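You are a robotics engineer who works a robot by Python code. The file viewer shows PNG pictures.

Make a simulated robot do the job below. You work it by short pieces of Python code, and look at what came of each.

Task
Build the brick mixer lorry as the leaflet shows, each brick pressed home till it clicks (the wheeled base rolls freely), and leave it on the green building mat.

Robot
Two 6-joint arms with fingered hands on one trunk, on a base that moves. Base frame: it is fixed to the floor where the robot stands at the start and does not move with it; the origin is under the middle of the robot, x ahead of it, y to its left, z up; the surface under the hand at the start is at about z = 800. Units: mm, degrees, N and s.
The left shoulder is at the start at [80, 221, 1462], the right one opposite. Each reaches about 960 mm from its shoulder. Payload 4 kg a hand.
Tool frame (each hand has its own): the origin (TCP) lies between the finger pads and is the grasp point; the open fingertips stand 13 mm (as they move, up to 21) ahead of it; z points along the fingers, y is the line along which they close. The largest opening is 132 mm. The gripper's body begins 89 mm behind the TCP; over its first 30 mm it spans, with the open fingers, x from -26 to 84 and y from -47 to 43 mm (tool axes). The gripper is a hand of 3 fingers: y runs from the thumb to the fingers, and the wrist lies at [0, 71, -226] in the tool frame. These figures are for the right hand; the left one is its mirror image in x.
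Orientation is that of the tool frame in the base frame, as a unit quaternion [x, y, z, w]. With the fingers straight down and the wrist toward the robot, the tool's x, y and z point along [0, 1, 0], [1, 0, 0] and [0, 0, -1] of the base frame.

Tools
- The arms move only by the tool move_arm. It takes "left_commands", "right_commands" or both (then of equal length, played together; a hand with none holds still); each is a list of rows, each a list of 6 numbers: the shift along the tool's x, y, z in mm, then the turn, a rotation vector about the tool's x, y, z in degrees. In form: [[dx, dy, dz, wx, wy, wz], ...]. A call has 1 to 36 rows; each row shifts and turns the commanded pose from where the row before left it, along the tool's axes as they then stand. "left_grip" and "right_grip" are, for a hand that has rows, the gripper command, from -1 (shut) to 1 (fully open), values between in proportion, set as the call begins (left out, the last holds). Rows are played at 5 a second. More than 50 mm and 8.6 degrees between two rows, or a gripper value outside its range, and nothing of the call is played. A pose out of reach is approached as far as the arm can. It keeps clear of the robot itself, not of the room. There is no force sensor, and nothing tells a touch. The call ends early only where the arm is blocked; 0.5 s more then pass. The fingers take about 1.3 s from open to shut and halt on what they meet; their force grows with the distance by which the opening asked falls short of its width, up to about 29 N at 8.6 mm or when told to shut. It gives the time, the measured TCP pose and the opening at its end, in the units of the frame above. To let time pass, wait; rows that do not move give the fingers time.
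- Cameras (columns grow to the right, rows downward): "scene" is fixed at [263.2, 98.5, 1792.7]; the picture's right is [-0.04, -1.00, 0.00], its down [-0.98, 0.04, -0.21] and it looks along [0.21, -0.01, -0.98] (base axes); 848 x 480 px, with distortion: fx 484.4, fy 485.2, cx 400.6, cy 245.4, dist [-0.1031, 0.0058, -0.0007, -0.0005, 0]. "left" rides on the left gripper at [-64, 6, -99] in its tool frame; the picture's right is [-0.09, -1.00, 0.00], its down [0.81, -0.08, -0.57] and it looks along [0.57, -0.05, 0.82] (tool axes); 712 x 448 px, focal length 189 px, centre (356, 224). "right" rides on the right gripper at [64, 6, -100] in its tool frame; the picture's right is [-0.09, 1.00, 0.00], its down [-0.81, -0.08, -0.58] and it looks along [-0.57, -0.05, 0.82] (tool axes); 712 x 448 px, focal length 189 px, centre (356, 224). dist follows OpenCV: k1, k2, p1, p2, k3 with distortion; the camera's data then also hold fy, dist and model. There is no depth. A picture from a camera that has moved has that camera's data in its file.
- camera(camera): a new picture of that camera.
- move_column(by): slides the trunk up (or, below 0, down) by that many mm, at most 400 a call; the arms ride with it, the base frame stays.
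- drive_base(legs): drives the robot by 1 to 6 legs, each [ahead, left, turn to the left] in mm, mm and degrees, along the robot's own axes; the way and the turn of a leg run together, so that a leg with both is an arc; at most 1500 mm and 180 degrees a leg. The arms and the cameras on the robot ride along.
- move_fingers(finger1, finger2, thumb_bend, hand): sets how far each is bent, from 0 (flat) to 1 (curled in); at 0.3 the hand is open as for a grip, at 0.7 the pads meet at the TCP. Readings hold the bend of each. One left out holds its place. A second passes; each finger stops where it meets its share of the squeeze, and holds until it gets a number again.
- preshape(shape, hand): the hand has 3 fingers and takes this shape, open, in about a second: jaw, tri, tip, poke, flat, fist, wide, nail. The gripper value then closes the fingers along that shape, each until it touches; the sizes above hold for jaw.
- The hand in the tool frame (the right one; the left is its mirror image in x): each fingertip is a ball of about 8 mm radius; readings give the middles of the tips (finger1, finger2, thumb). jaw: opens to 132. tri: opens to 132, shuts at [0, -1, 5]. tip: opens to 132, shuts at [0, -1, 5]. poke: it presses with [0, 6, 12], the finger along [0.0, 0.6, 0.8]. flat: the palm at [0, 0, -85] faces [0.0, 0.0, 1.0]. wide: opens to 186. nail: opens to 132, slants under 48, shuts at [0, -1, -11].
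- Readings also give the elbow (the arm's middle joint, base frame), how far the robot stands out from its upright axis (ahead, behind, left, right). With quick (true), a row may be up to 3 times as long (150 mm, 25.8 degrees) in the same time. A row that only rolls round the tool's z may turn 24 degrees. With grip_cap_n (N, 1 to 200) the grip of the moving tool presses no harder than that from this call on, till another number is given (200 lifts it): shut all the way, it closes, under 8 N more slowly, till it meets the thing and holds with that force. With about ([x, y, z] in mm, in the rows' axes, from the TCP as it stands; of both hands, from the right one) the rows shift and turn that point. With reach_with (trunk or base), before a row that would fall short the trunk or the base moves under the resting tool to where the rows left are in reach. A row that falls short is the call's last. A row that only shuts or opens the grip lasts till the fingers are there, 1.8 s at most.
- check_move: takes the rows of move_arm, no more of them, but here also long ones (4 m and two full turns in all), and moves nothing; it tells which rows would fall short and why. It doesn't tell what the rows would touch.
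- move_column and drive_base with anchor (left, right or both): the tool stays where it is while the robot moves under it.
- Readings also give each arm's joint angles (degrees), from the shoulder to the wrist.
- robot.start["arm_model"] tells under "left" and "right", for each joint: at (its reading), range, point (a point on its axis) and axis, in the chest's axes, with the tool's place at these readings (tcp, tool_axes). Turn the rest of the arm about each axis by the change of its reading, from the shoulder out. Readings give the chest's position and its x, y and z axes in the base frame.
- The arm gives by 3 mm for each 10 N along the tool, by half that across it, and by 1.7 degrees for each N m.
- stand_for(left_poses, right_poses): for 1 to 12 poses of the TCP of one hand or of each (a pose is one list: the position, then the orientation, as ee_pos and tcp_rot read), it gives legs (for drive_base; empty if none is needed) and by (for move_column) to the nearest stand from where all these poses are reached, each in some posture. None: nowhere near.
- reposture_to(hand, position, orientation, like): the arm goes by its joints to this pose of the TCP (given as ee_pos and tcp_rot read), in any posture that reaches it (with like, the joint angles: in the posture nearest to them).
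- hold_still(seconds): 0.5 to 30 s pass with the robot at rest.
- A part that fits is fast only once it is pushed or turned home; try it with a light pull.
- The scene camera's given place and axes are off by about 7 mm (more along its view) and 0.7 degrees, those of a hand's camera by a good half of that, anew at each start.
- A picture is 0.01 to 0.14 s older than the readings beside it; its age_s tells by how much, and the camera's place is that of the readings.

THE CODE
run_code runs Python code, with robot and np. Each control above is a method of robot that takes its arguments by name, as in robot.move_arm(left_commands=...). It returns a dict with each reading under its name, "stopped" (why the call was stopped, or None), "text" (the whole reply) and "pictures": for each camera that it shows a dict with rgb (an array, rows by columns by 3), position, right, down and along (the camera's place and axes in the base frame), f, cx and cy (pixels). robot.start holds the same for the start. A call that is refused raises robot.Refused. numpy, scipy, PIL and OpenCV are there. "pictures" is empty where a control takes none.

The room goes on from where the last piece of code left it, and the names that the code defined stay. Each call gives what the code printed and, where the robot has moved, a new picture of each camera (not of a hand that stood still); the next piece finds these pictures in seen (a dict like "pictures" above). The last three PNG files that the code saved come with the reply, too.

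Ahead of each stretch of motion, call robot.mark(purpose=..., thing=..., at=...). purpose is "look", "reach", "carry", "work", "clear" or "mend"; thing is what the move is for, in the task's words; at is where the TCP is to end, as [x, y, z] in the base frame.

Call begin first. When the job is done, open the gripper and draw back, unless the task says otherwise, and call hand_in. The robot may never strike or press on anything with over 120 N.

Request:
begin()

```text
The code runs in /workdir/runs/start0.
time: 0.0
left_ee_pos: [729.0, 221.5, 999.4]
left_tcp_rot: [0.685, 0.686, 0.175, 0.175]
left_opening: 132.0
left_shape: jaw
left_bend: [0.3, 0.3, 0.3]
left_fingertips: [[-11.8, 73.3, 4.7], [12.3, 73.6, 5.6], [0.2, -74.4, 3.4]]
left_joint angles: [0.0, 37.2, 0.0, 67.2, 0.0, -115.6, 0.0]
left_elbow: [337.3, 224.5, 1185.6]
right_ee_pos: [672.6, -48.8, 996.2]
right_tcp_rot: [0.707, 0.707, -0.001, 0.0]
right_opening: 132.0
right_shape: jaw
right_bend: [0.3, 0.3, 0.3]
right_fingertips: [[11.4, 74.0, 5.3], [-11.4, 73.9, 5.9], [-0.9, -74.9, 4.0]]
right_joint angles: [-14.6, 65.8, 0.0, 10.6, 10.3, -115.0, 15.7]
right_elbow: [428.4, -131.3, 1345.0]
trunk travel left (down, up): [-715.0, 125.0]
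robot x, y, heading: [2.0, 2.6, -0.1]
stands out: [807.0, 290.0, 293.0, 308.0]
chest position: [6.1, 1.4, 1461.9]
chest axes: [[1.0, 0.0, -0.004], [0.0, 1.0, -0.0005], [0.004, 0.0005, 1.0]]
at 0 s; pictures: scene, right, left
```

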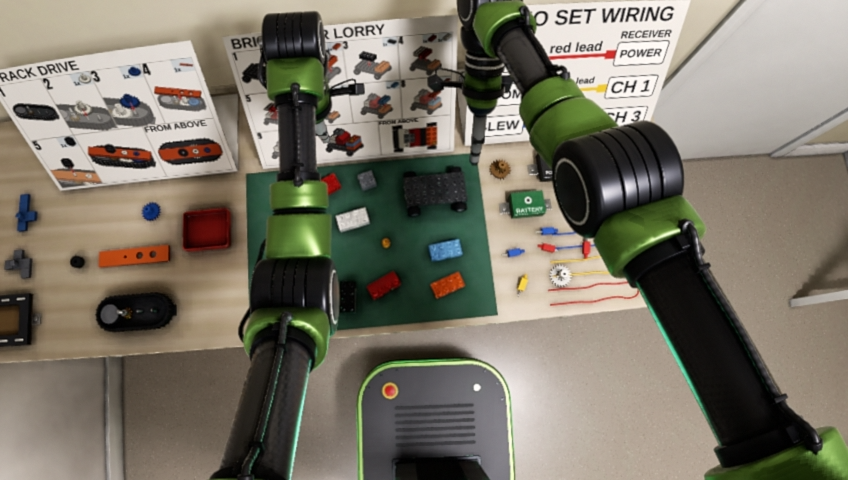

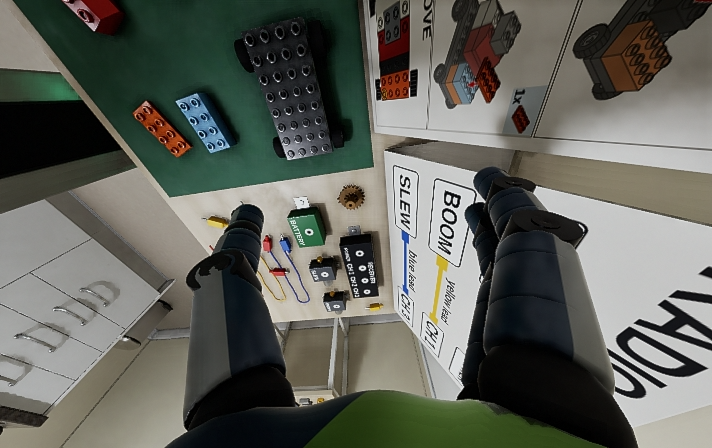

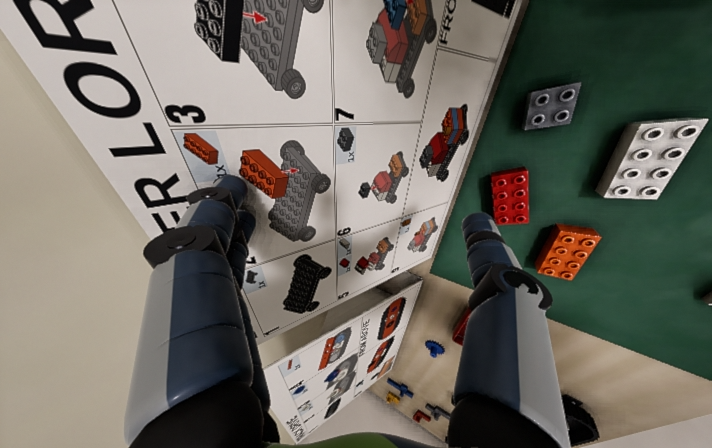

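```python
import cv2, os, json
from PIL import Image
print(robot.start.keys())
P=robot.start['pictures']
for k,v in P.items():
    print(k,{a:(b if a!='rgb' else b.shape) for a,b in v.items()})
def save(img,name,box=None,s=3,rot=0):
    im=Image.fromarray(img)
    if box: im=im.crop(box)
    im=im.resize((int(im.width*s),int(im.height*s)),Image.LANCZOS)
    if rot: im=im.rotate(rot,expand=True)
    im.save(name)
save(P['scene']['rgb'],'a.png',(210,0,520,190),5)
save(P['scene']['rgb'],'b.png',(230,140,520,340),5)
save(P['left']['rgb'],'c.png',(100,0,712,448),2.2,-90)
print(robot.start['arm_model'])
print(os.getcwd(), os.listdir('.'))
```

```text
dict_keys(['stopped', 'text', 'time', 'left_ee_pos', 'left_tcp_rot', 'left_opening', 'left_shape', 'left_bend', 'left_fingertips', 'left_joint angles', 'left_elbow', 'right_ee_pos', 'right_tcp_rot', 'right_opening', 'right_shape', 'right_bend', 'right_fingertips', 'right_joint angles', 'right_elbow', 'trunk travel left (down, up)', 'robot x, y, heading', 'stands out', 'chest position', 'chest axes', 'pictures', 'arm_model'])
scene {'position': array([ 263.2,   98.5, 1792.7]), 'right': array([-0.0422, -0.9991,  0.    ]), 'down': array([-0.9765,  0.0413, -0.2117]), 'along': array([ 0.2115, -0.0089, -0.9773]), 'f': 484.4, 'cx': 400.6, 'cy': 245.4, 'fy': 485.2, 'dist': array([-0.1031,  0.0058, -0.0007, -0.0005,  0.    ]), 'model': 'radial', 'age_s': 0.081, 'rgb': (480, 848, 3)}
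right {'position': array([ 677.5,   14.8, 1096.5]), 'right': array([ 0.9957, -0.0927, -0.0014]), 'down': array([-0.075 , -0.8137,  0.5765]), 'along': array([-0.0546, -0.5739, -0.8171]), 'f': 188.8, 'cx': 356.0, 'cy': 224.0, 'age_s': 0.041, 'rgb': (448, 712, 3)}
left {'position': array([ 686.2,  156.4, 1090.3]), 'right': array([-0.8741, -0.0936, -0.4765]), 'down': array([-0.3417,  0.8158,  0.4665]), 'along': array([ 0.3451,  0.5706, -0.7451]), 'f': 188.8, 'cx': 356.0, 'cy': 224.0, 'age_s': 0.049, 'rgb': (448, 712, 3)}
{'left': {'at': [0.0, 37.18, 0.0, 67.2, 0.0, -115.57, 0.01], 'range': [[-107.0, 107.0], [-66.0, 124.0], [0.0, 0.0], [2.0, 147.0], [-164.0, 164.0], [-115.0, 115.0], [-172.0, 172.0]], 'point': [[73.8, 220.0, 104.2], [74.2, 220.1, 0.6], [142.6, 220.1, -88.8], [332.1, 220.2, -274.3], [447.6, 220.2, -283.4], [672.7, 220.2, -224.8], [659.4, 220.2, -293.5]], 'axis': [[-0.004, -0.0005, 1.0], [0.0, -1.0, -0.0005], [0.0, 0.0, 0.0], [0.0, -1.0, -0.0005], [-0.9677, 0.0001, -0.2521], [0.0, -1.0, -0.0006], [0.1902, -0.0006, 0.9818]], 'slides': [False, False, False, False, False, False, False], 'tcp': [720.4, 220.3, -456.3], 'tool_axes': [[-0.0001, 1.0, 0.0006], [0.8743, -0.0002, 0.4854], [0.4854, 0.0006, -0.8743]]}, 'right': {'at': [-14.62, 65.82, 0.0, 10.59, 10.28, -115.01, 15.71], 'range': [[-107.0, 107.0], [-66.0, 124.0], [0.0, 0.0], [2.0, 147.0], [-164.0, 164.0], [-115.0, 115.0], [-172.0, 172.0]], 'point': [[73.8, -221.6, 103.9], [74.2, -221.6, 0.3], [173.7, -195.7, -45.3], [420.7, -131.2, -117.2], [515.3, -106.6, -179.4], [734.2, -49.5, -233.1], [689.6, -49.5, -287.0]], 'axis': [[0.004, 0.0005, -1.0], [0.2525, -0.9676, 0.0005], [0.0, 0.0, 0.0], [0.2525, -0.9676, 0.0005], [0.9415, 0.2455, -0.231], [0.2086, -0.9626, -0.1731], [-0.638, 0.0002, -0.77]], 'slides': [False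, False, False, False, False, False, False], 'tcp': [664.9, -49.4, -459.2], 'tool_axes': [[-0.0001, 1.0, 0.0004], [1.0, 0.0001, 0.0062], [0.0062, 0.0004, -1.0]]}}
/workdir/runs/start0 ['now.json', '.link', '.new', 'a.png', '.mark', 'c.png', '.shown', 'printed.txt', 'pics', 'b.png']
at 0 s; pictures: a.png, b.png, c.png
```

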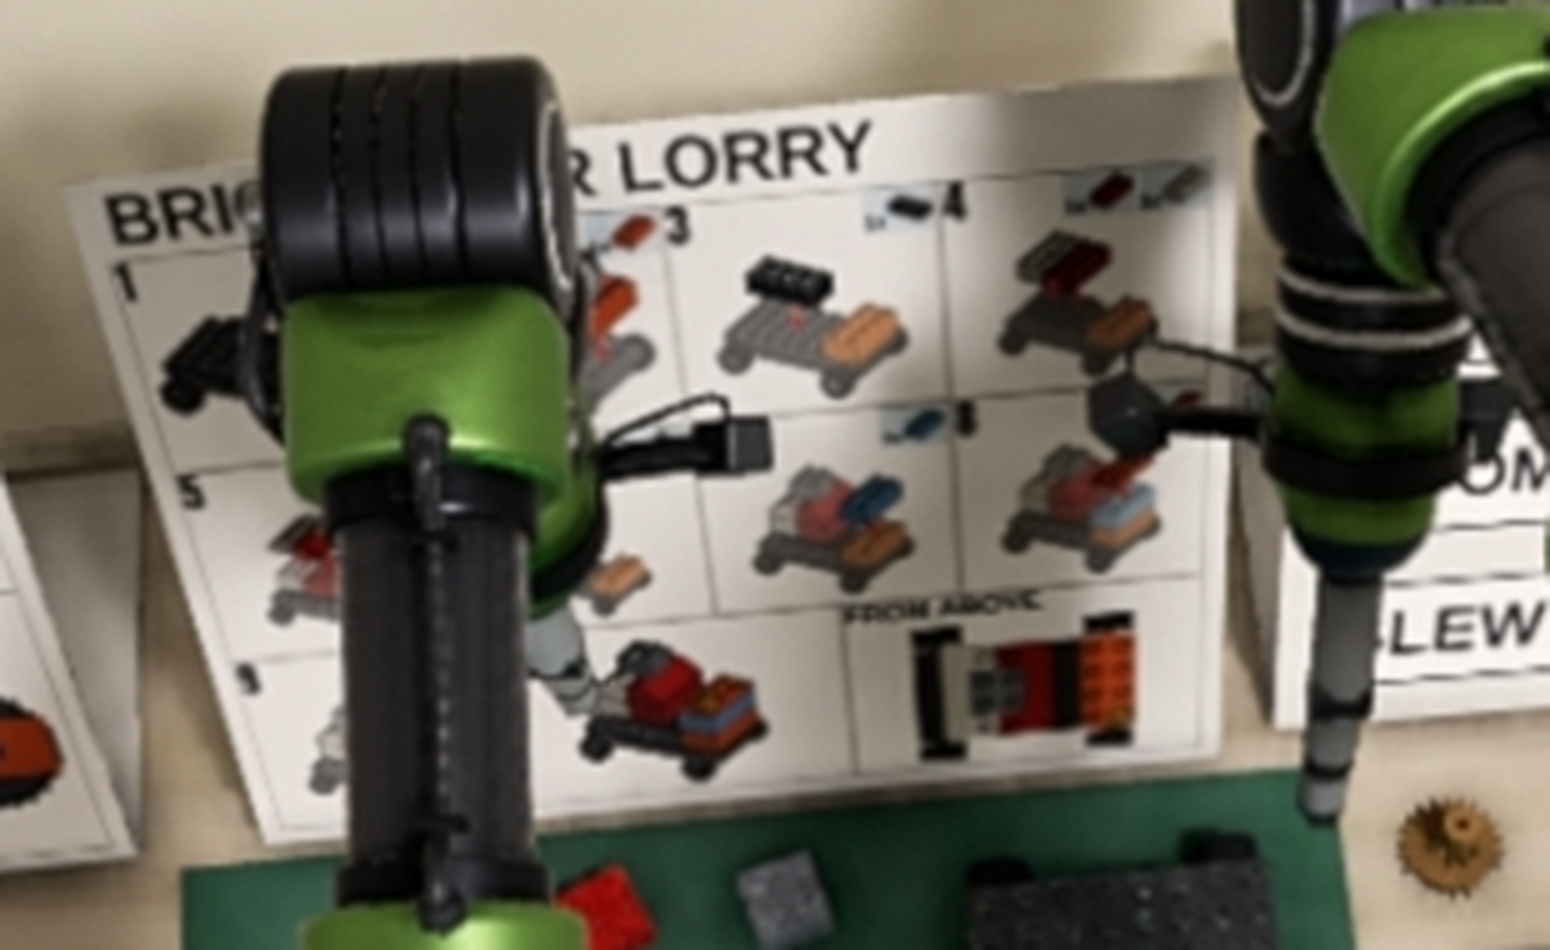

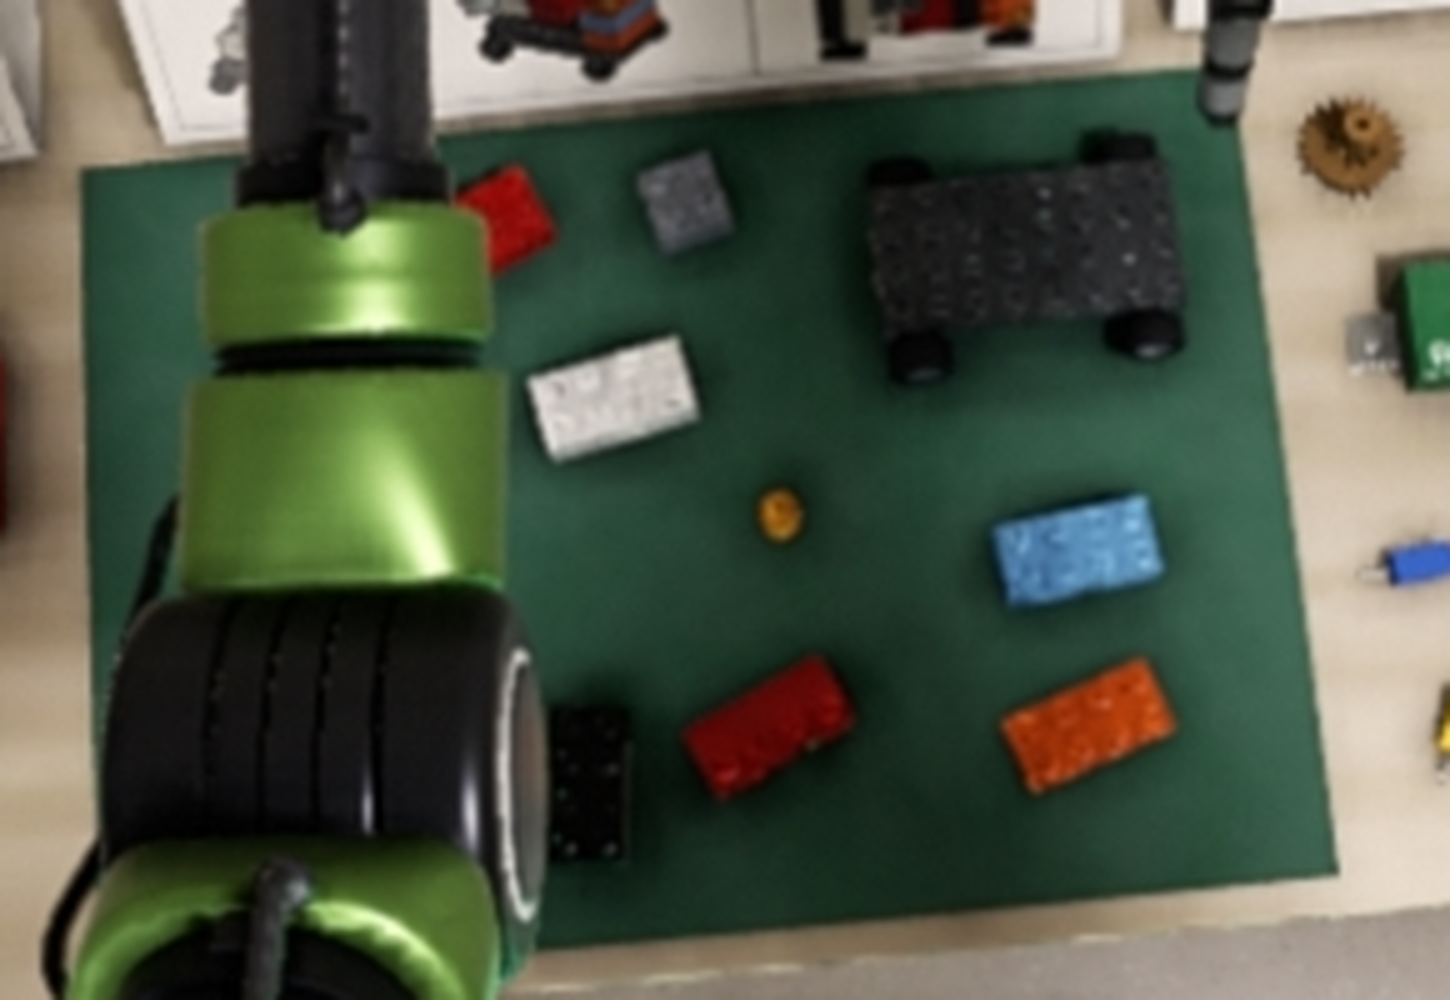

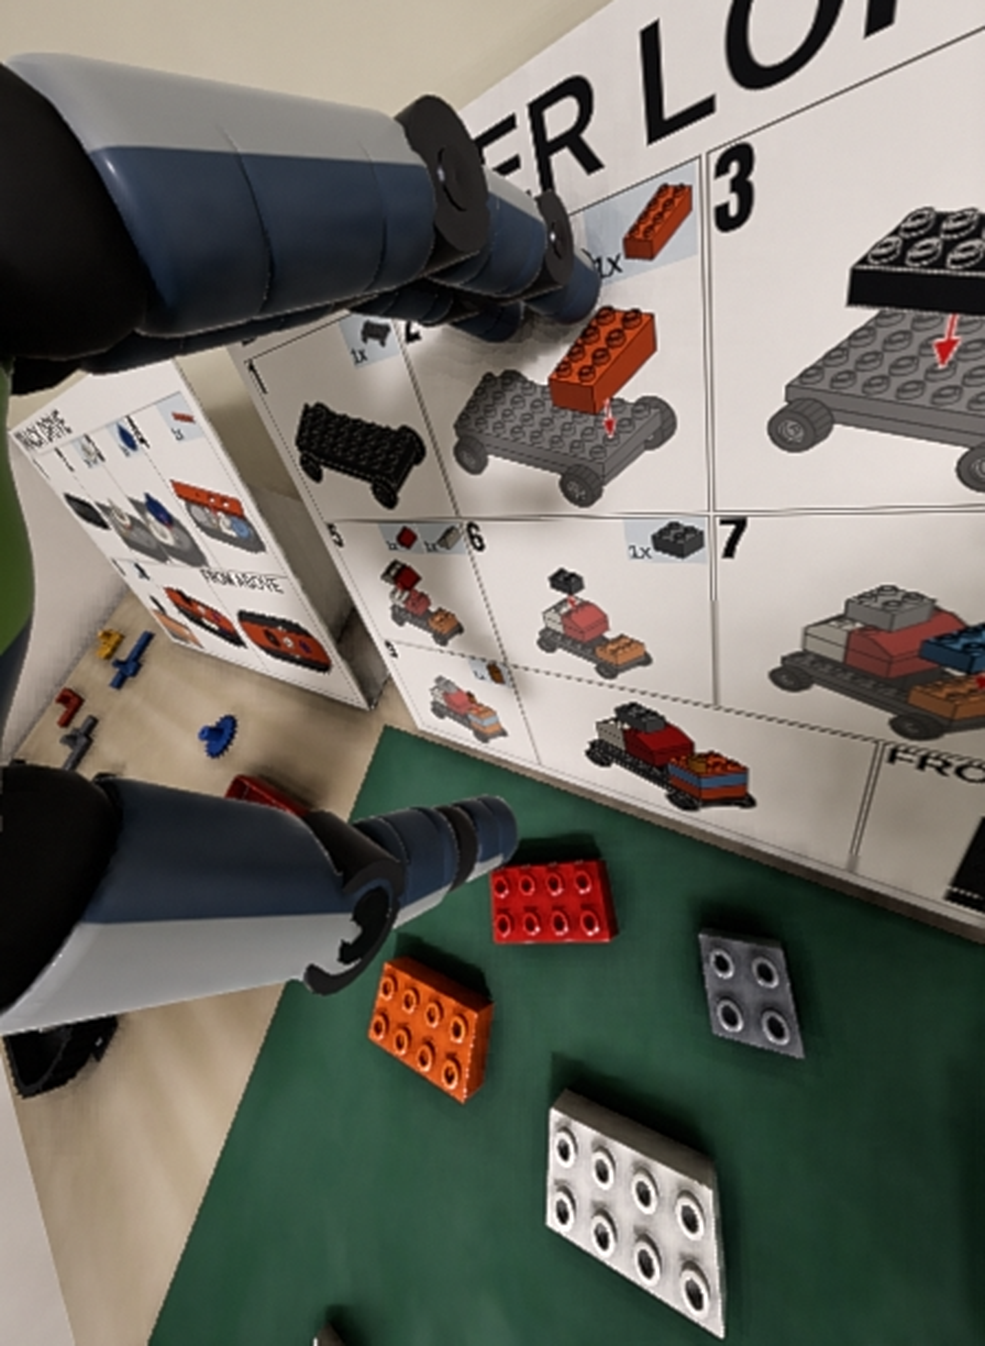

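```python
from scipy.spatial.transform import Rotation as Rot
from scipy.optimize import least_squares
np.set_printoptions(precision=2,suppress=True,linewidth=160)
def Kof(c): return np.array([[c['f'],0,c['cx']],[0,c.get('fy',c['f']),c['cy']],[0,0,1.]])
def Dof(c): return np.array(c.get('dist',np.zeros(5)),float)
def Rof(c):
    M=np.array([c['right'],c['down'],c['along']],float).T
    U,_,Vt=np.linalg.svd(M); return U@Vt
def ray(c,uv):
    uv=np.array(uv,float).reshape(-1,1,2)
    n=cv2.undistortPointsIter(uv,Kof(c),Dof(c),None,None,(3,50,1e-9)).reshape(-1,2)
    d=np.c_[n,np.ones(len(n))]@Rof(c).T
    return d/np.linalg.norm(d,axis=1,keepdims=True)
def onz(c,uv,z):
    d=ray(c,uv); p=np.array(c['position'],float)
    return p+d*((z-p[2])/d[:,2])[:,None]
def proj(c,X):
    X=np.array(X,float).reshape(-1,3)
    q=(X-np.array(c['position']))@Rof(c)
    x=q[:,0]/q[:,2]; y=q[:,1]/q[:,2]
    k1,k2,p1,p2,k3=Dof(c); r2=x*x+y*y
    f=1+k1*r2+k2*r2*r2+k3*r2**3
    xd=x*f+2*p1*x*y+p2*(r2+2*x*x); yd=y*f+p1*(r2+2*y*y)+2*p2*x*y
    K=Kof(c); out=np.c_[K[0,0]*xd+K[0,2],K[1,1]*yd+K[1,2]]
    out[q[:,2]<=1]=-1e4
    return out
def tri(obs):
    A=np.zeros((3,3));b=np.zeros(3);L=[]
    for c,uv in obs:
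        d=ray(c,uv)[0];p=np.array(c['position'],float);M=np.eye(3)-np.outer(d,d);A+=M;b+=M@p;L.append((M,p))
    X=np.linalg.solve(A,b)
    return X,[np.linalg.norm(M@(X-p)) for M,p in L]
def rectify(c,O,U,V,w,h,s):
    a,b=np.meshgrid(np.arange(int(w*s))/s,np.arange(int(h*s))/s)
    X=np.array(O,float)+a.reshape(-1,1)*np.array(U,float)+b.reshape(-1,1)*np.array(V,float)
    uv=proj(c,X).reshape(a.shape+(2,)).astype(np.float32)
    return cv2.remap(c['rgb'],uv[...,0],uv[...,1],cv2.INTER_CUBIC)
S0=P['scene'];L0=P['left'];R0=P['right']
print('mat',onz(S0,[[246.5,174],[476,154],[497,315]],800))
print('leaflet bottom',onz(S0,[[263,169],[454,151]],800))
for n,uv in dict(grey=(367,180),white=(352,219),base=(435,188),blue=(445,250),orange=(448,285),red=(384,285),black=(347,297),y=(386,243)).items():
    print(n,onz(S0,[uv],815))
print('grey',tri([(S0,(367,180)),(L0,(553,107))]))
print('white',tri([(S0,(352,219)),(L0,(655,159))]))
print('blue',tri([(S0,(445.5,250)),(R0,(202,122))]))
print('orange',tri([(S0,(448,285)),(R0,(160,128))]))
print('leaflet BR',tri([(S0,(454,151)),(R0,(374,134))]))
print('leaflet 3',tri([(S0,(345.5,45)),(L0,(186,115))]))
print('leaflet BL',tri([(S0,(263,169)),(L0,(431,258))]))
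print('mat',tri([(S0,(246.5,174)),(L0,(431,273))]),tri([(S0,(476,154)),(R0,(373,166))]),tri([(S0,(497,315)),(R0,(168,196))]))
```

```text
mat [[ 652.08  420.4   800.  ]
 [ 676.2   -84.99  800.  ]
 [ 324.26 -101.59  800.  ]]
leaflet bottom [[661.83 383.89 800.  ]
 [685.05 -36.95 800.  ]]
grey [[620.09 155.12 815.  ]]
white [[535.44 188.79 815.  ]]
base [[596.09  11.33 815.  ]]
blue [[461.23  -1.53 815.  ]]
orange [[388.54  -3.24 815.  ]]
red [[394.12 126.73 815.  ]]
black [[372.78 202.44 815.  ]]
y [[481.12 119.52 815.  ]]
grey (array([621.39, 152.88, 812.29]), [np.float64(2.421109014980191), np.float64(2.4211090149801855)])
white (array([534.62, 184.08, 817.67]), [np.float64(4.434692881614044), np.float64(4.434692881614063)])
blue (array([463.35,  -2.01, 804.56]), [np.float64(1.6210505673084548), np.float64(1.621050567308446)])
orange (array([391.22,  -3.99, 794.42]), [np.float64(1.381107050390763), np.float64(1.381107050390779)])
leaflet BR (array([700.47, -43.15, 764.3 ]), [np.float64(1.3206123542919106), np.float64(1.32061235429192)])
leaflet 3 (array([ 792.51,  172.54, 1043.41]), [np.float64(1.4173507930861269), np.float64(1.4173507930860907)])
leaflet BL (array([663.13, 385.15, 801.58]), [np.float64(2.318893716162505), np.float64(2.3188937161623953)])
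mat (array([653.06, 421.23, 799.99]), [np.float64(1.1480282228687118), np.float64(1.1480282228687622)]) (array([696.23, -96.1 , 755.55]), [np.float64(3.0952769090665355), np.float64(3.095276909066505)]) (array([ 325.26, -105.84,  789.63]), [np.float64(2.1457848038269263), np.float64(2.145784803826926)])
at 0 s; pictures: none, as the robot has not moved
```

```python
BL=np.array([662.5,384.5,800.]);BR=np.array([685.,-37.,800.])
U=(BR-BL)/np.linalg.norm(BR-BL)
back=np.cross([0,0,1.],U)
def leaf(t):
    t=np.radians(t); up=back*np.sin(t)+np.array([0,0,1.])*np.cos(t)
    return up
for t in (20,23,26,29):
    up=leaf(t); n=np.cross(U,up)
    c=S0; d=ray(c,[[224,37],[458,15]]);p=c['position']
    X=p+d*(((BL-p)@n)/(d@n))[:,None]
    print(t,X,(X-BL)@U,(X-BL)@up)
up=leaf(25)
O=BL+up*320-U*10
for k,c in (('a',S0),('b',L0),('c',R0)):
    Image.fromarray(rectify(c,O,U,-up,450,340,3.2)).save(k+'.png')
```

```text
20 [[ 775.58  369.31 1108.03]
 [ 796.58  -19.3  1108.72]] [ 21.19 410.37] [327.79 328.54]
23 [[ 787.27  375.49 1092.4 ]
 [ 808.78  -21.99 1093.08]] [ 15.65 413.71] [317.65 318.39]
26 [[ 798.29  381.32 1077.68]
 [ 820.28  -24.53 1078.33]] [ 10.42 416.86] [308.94 309.68]
29 [[ 808.75  386.84 1063.7 ]
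 [ 831.2   -26.94 1064.34]] [  5.46 419.85] [301.5  302.23]
at 0 s; pictures: a.png, b.png, c.png
```

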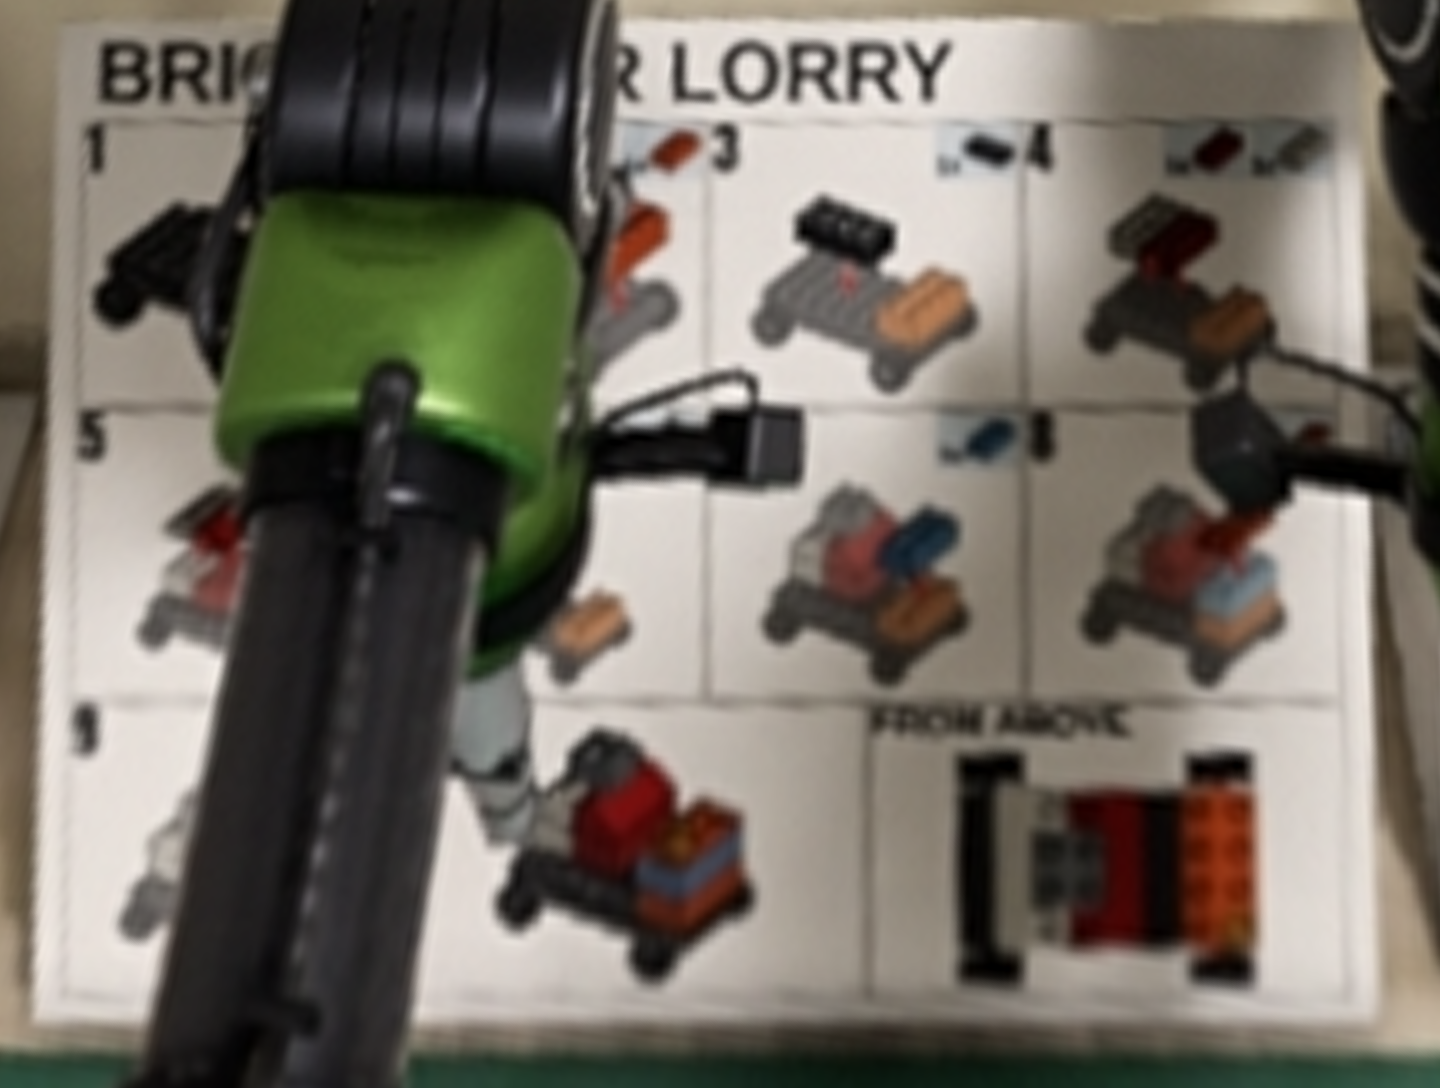

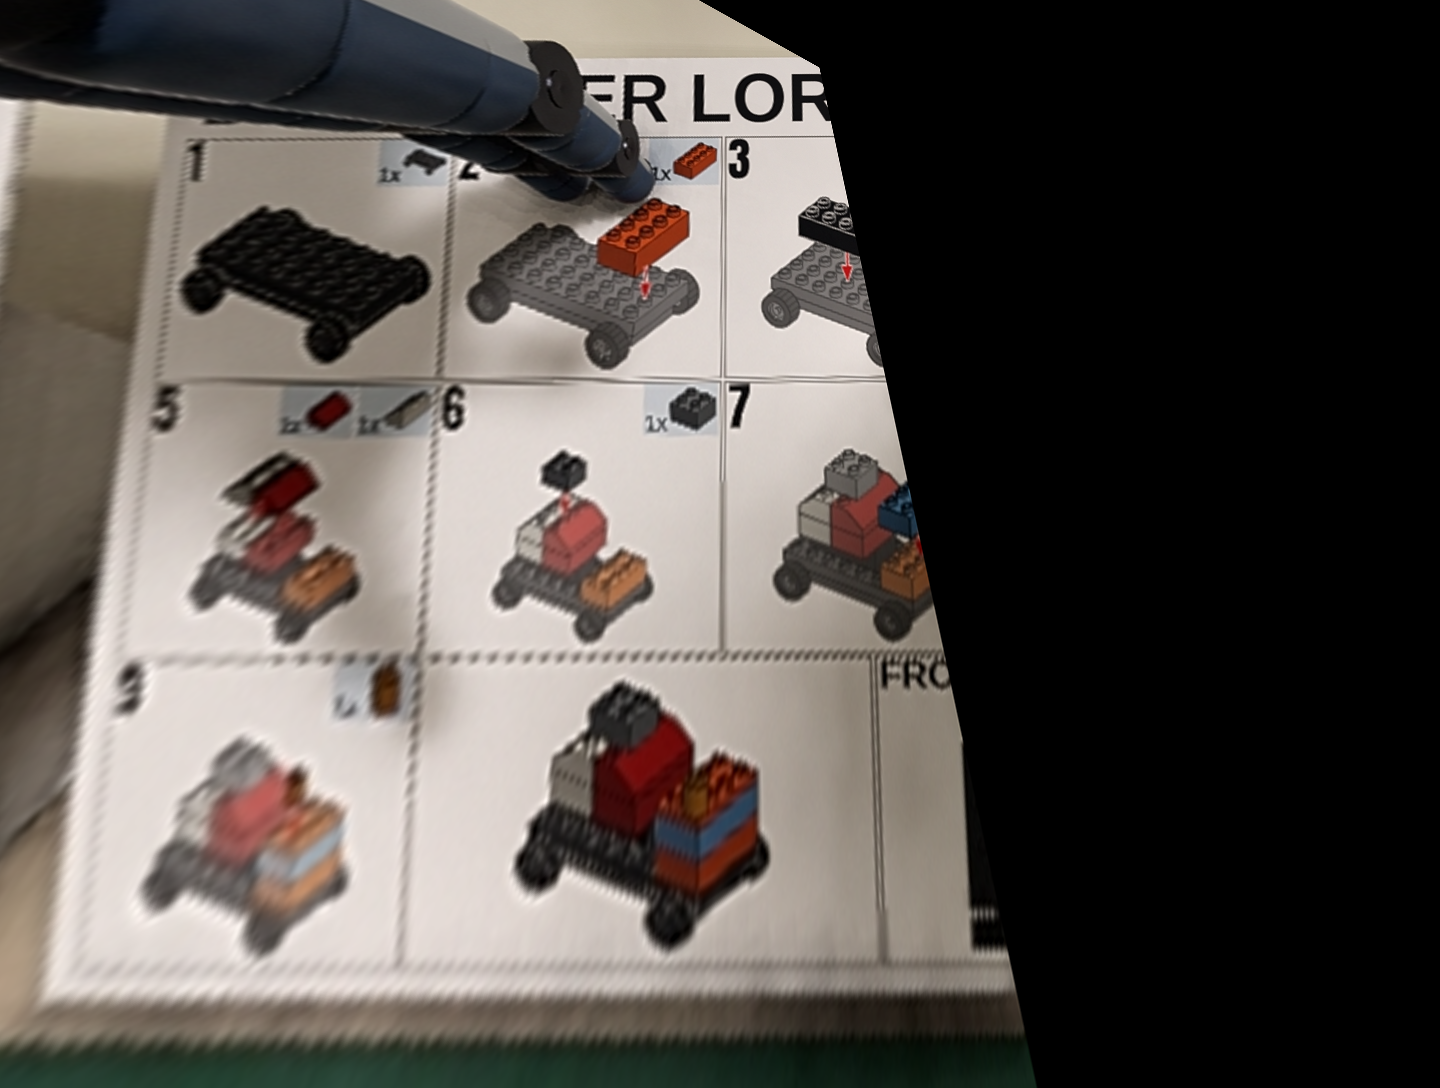

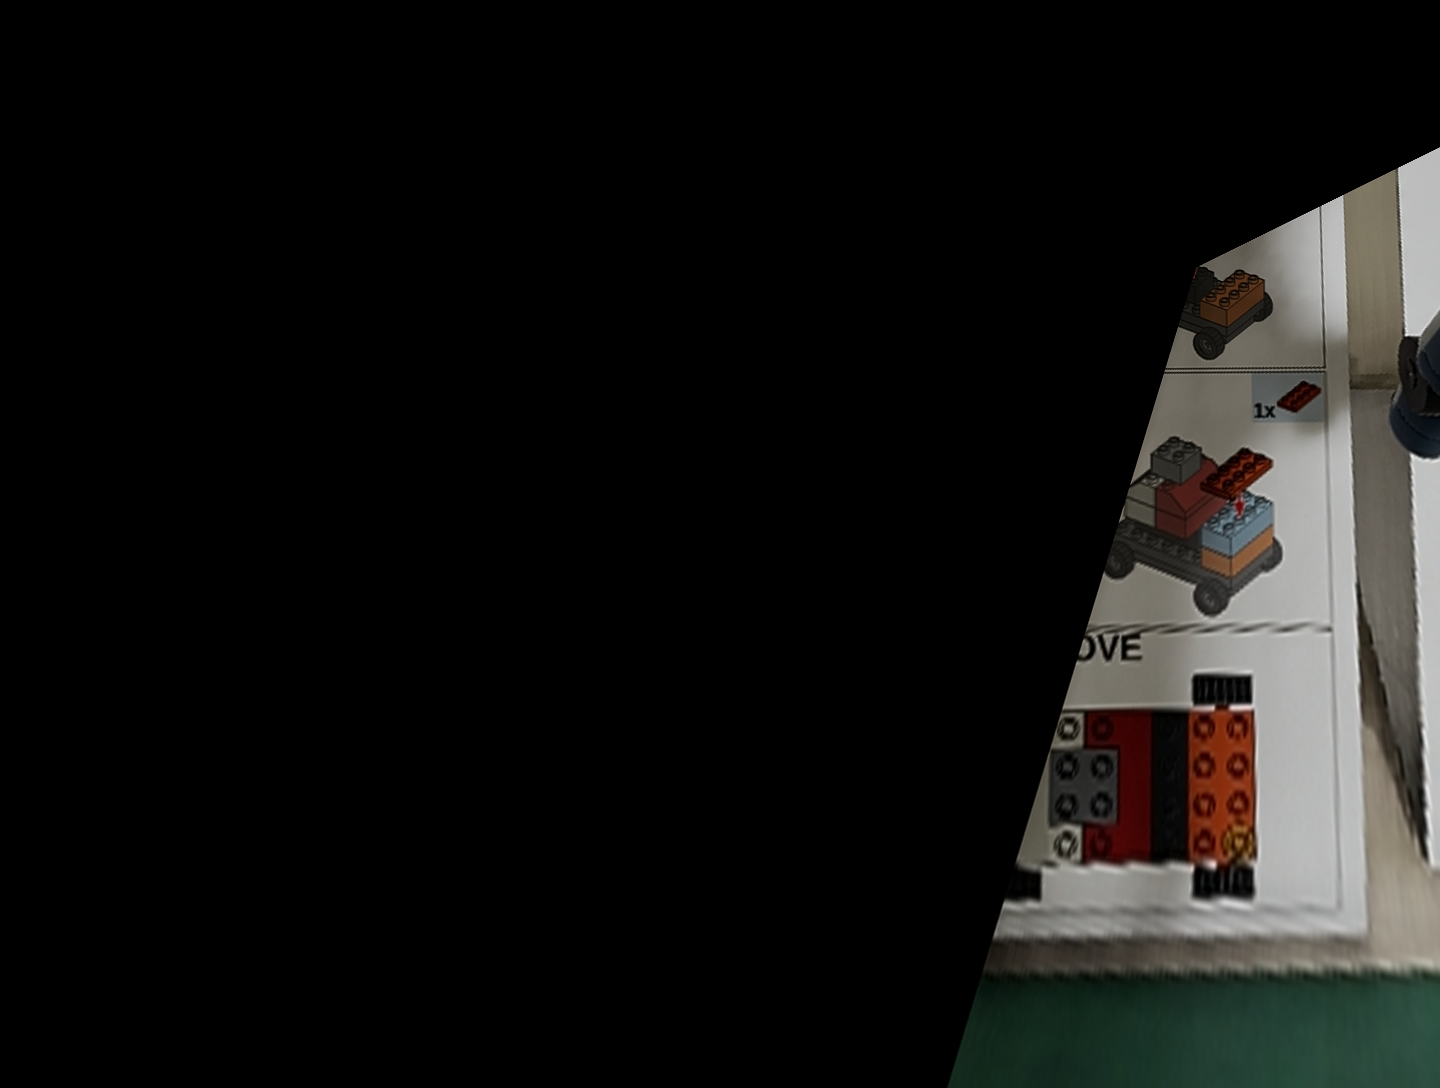

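```python
save(L0['rgb'],'a.png',(160,0,360,260),6,-90)
im=rectify(L0,O+U*215-up*35,U,-up,70,90,14)
Image.fromarray(im).save('b.png')
im=rectify(R0,O+U*300-up*60,U,-up,130,240,6)
im=(255*(im/255.)**0.6).astype(np.uint8)
Image.fromarray(im).save('c.png')
```

```text
at 0 s; pictures: a.png, b.png, c.png
```

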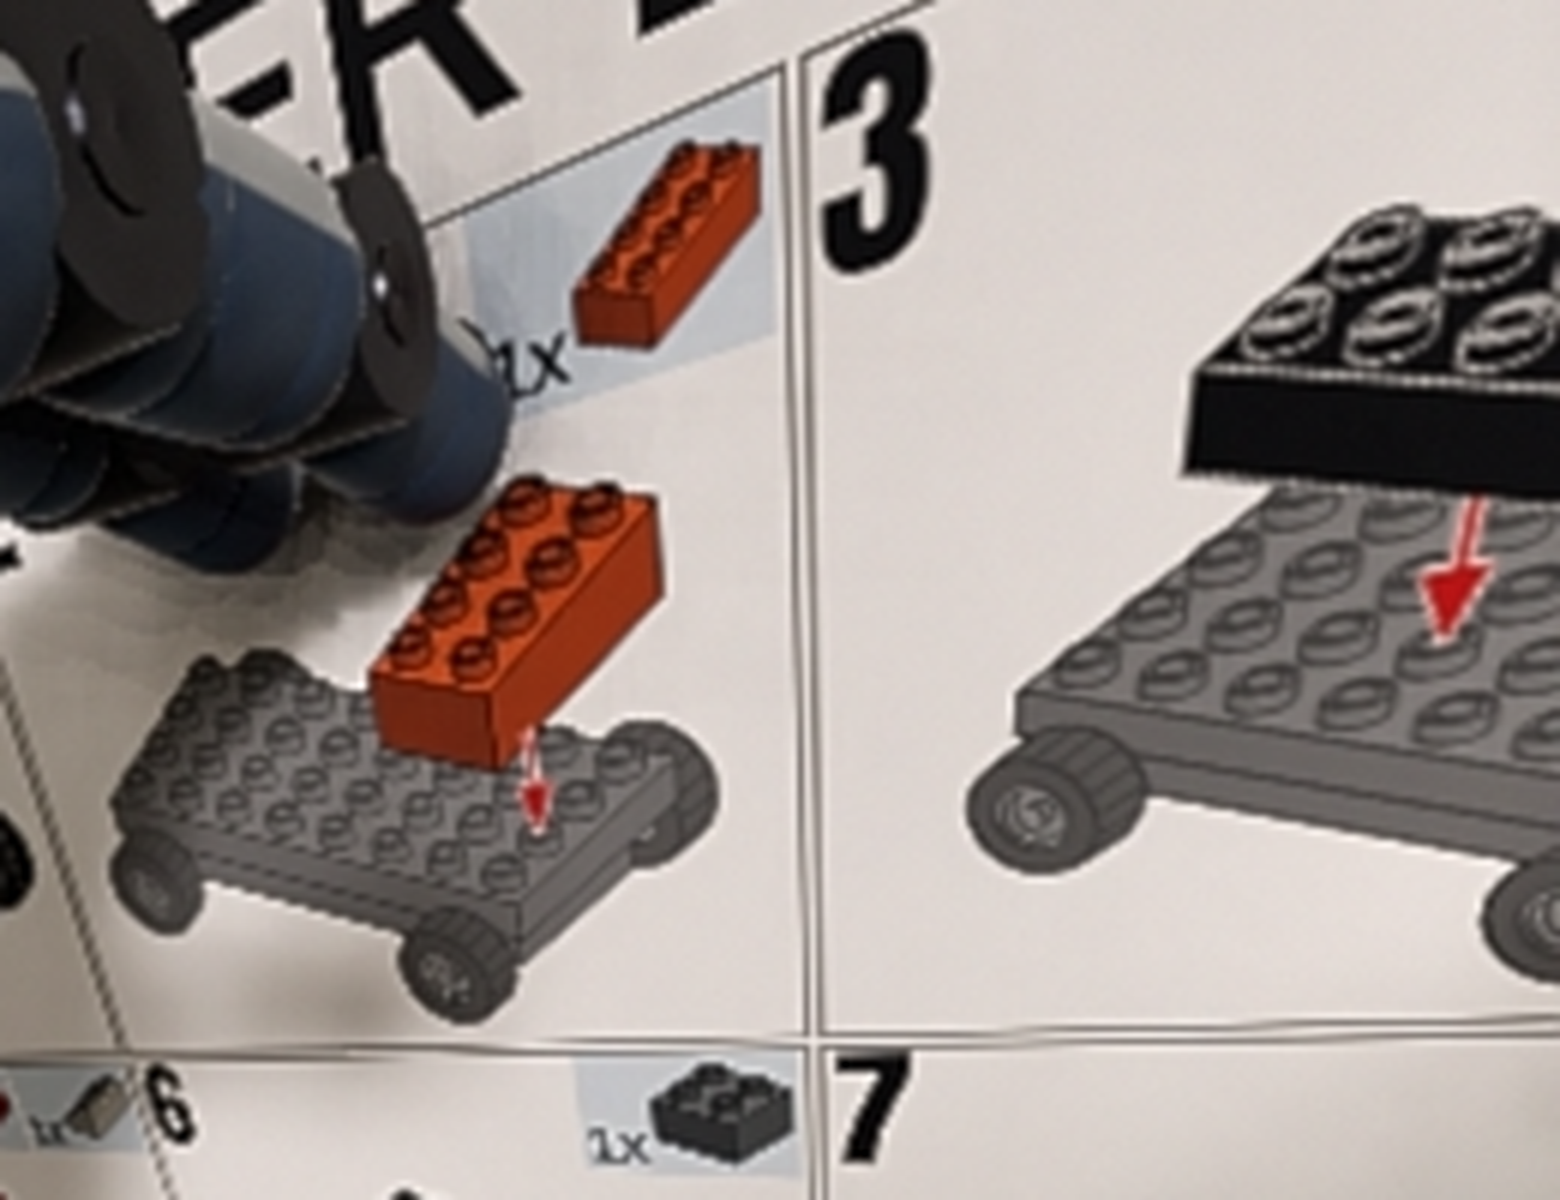

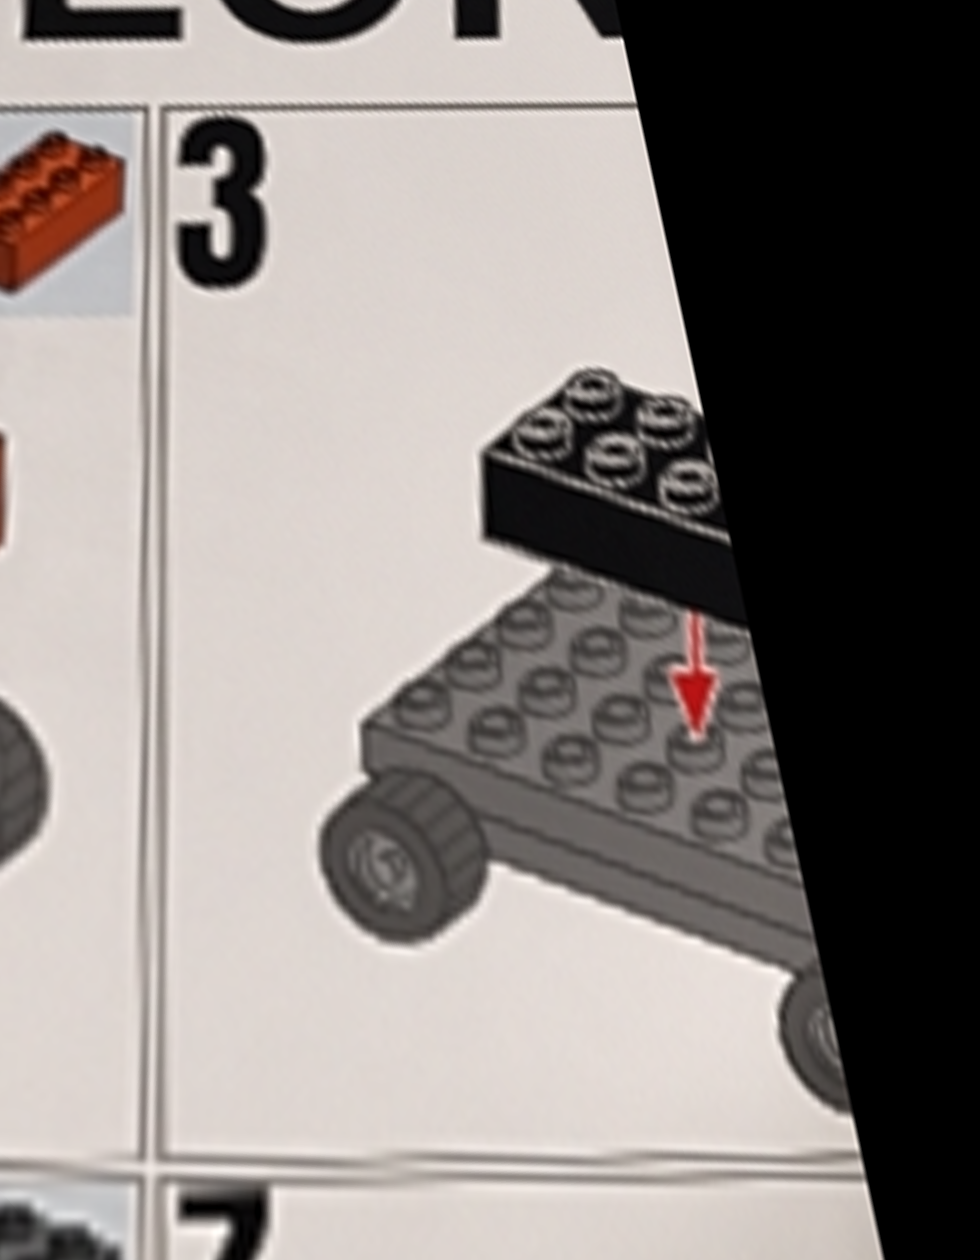

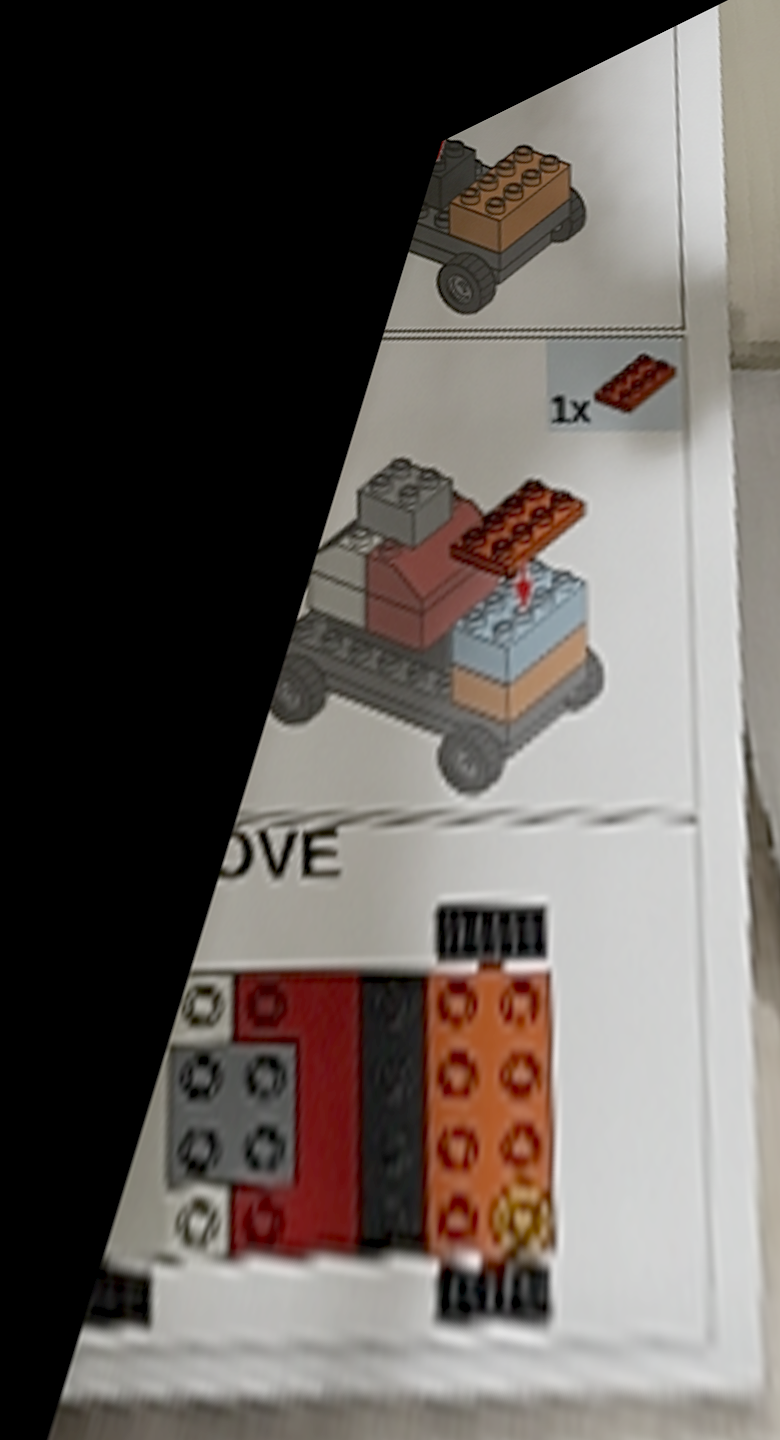

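```python
def top(c,x,y,z,w,h,s=8,g=1.0):
    # view from above: up = +x, right = -y ; (x,y) is the centre
    im=rectify(c,[x+h/2,y+w/2,z],[0,-1,0],[-1,0,0],w,h,s)
    if g!=1: im=(255*(im/255.)**g).astype(np.uint8)
    return im
Image.fromarray(top(R0,590,11,835,180,140,8,0.6)).save('a.png')
Image.fromarray(top(L0,570,220,823,220,180,6,0.8)).save('b.png')
save(R0['rgb'],'c.png',(110,0,370,200),6)
```

```text
at 0 s; pictures: a.png, b.png, c.png
```

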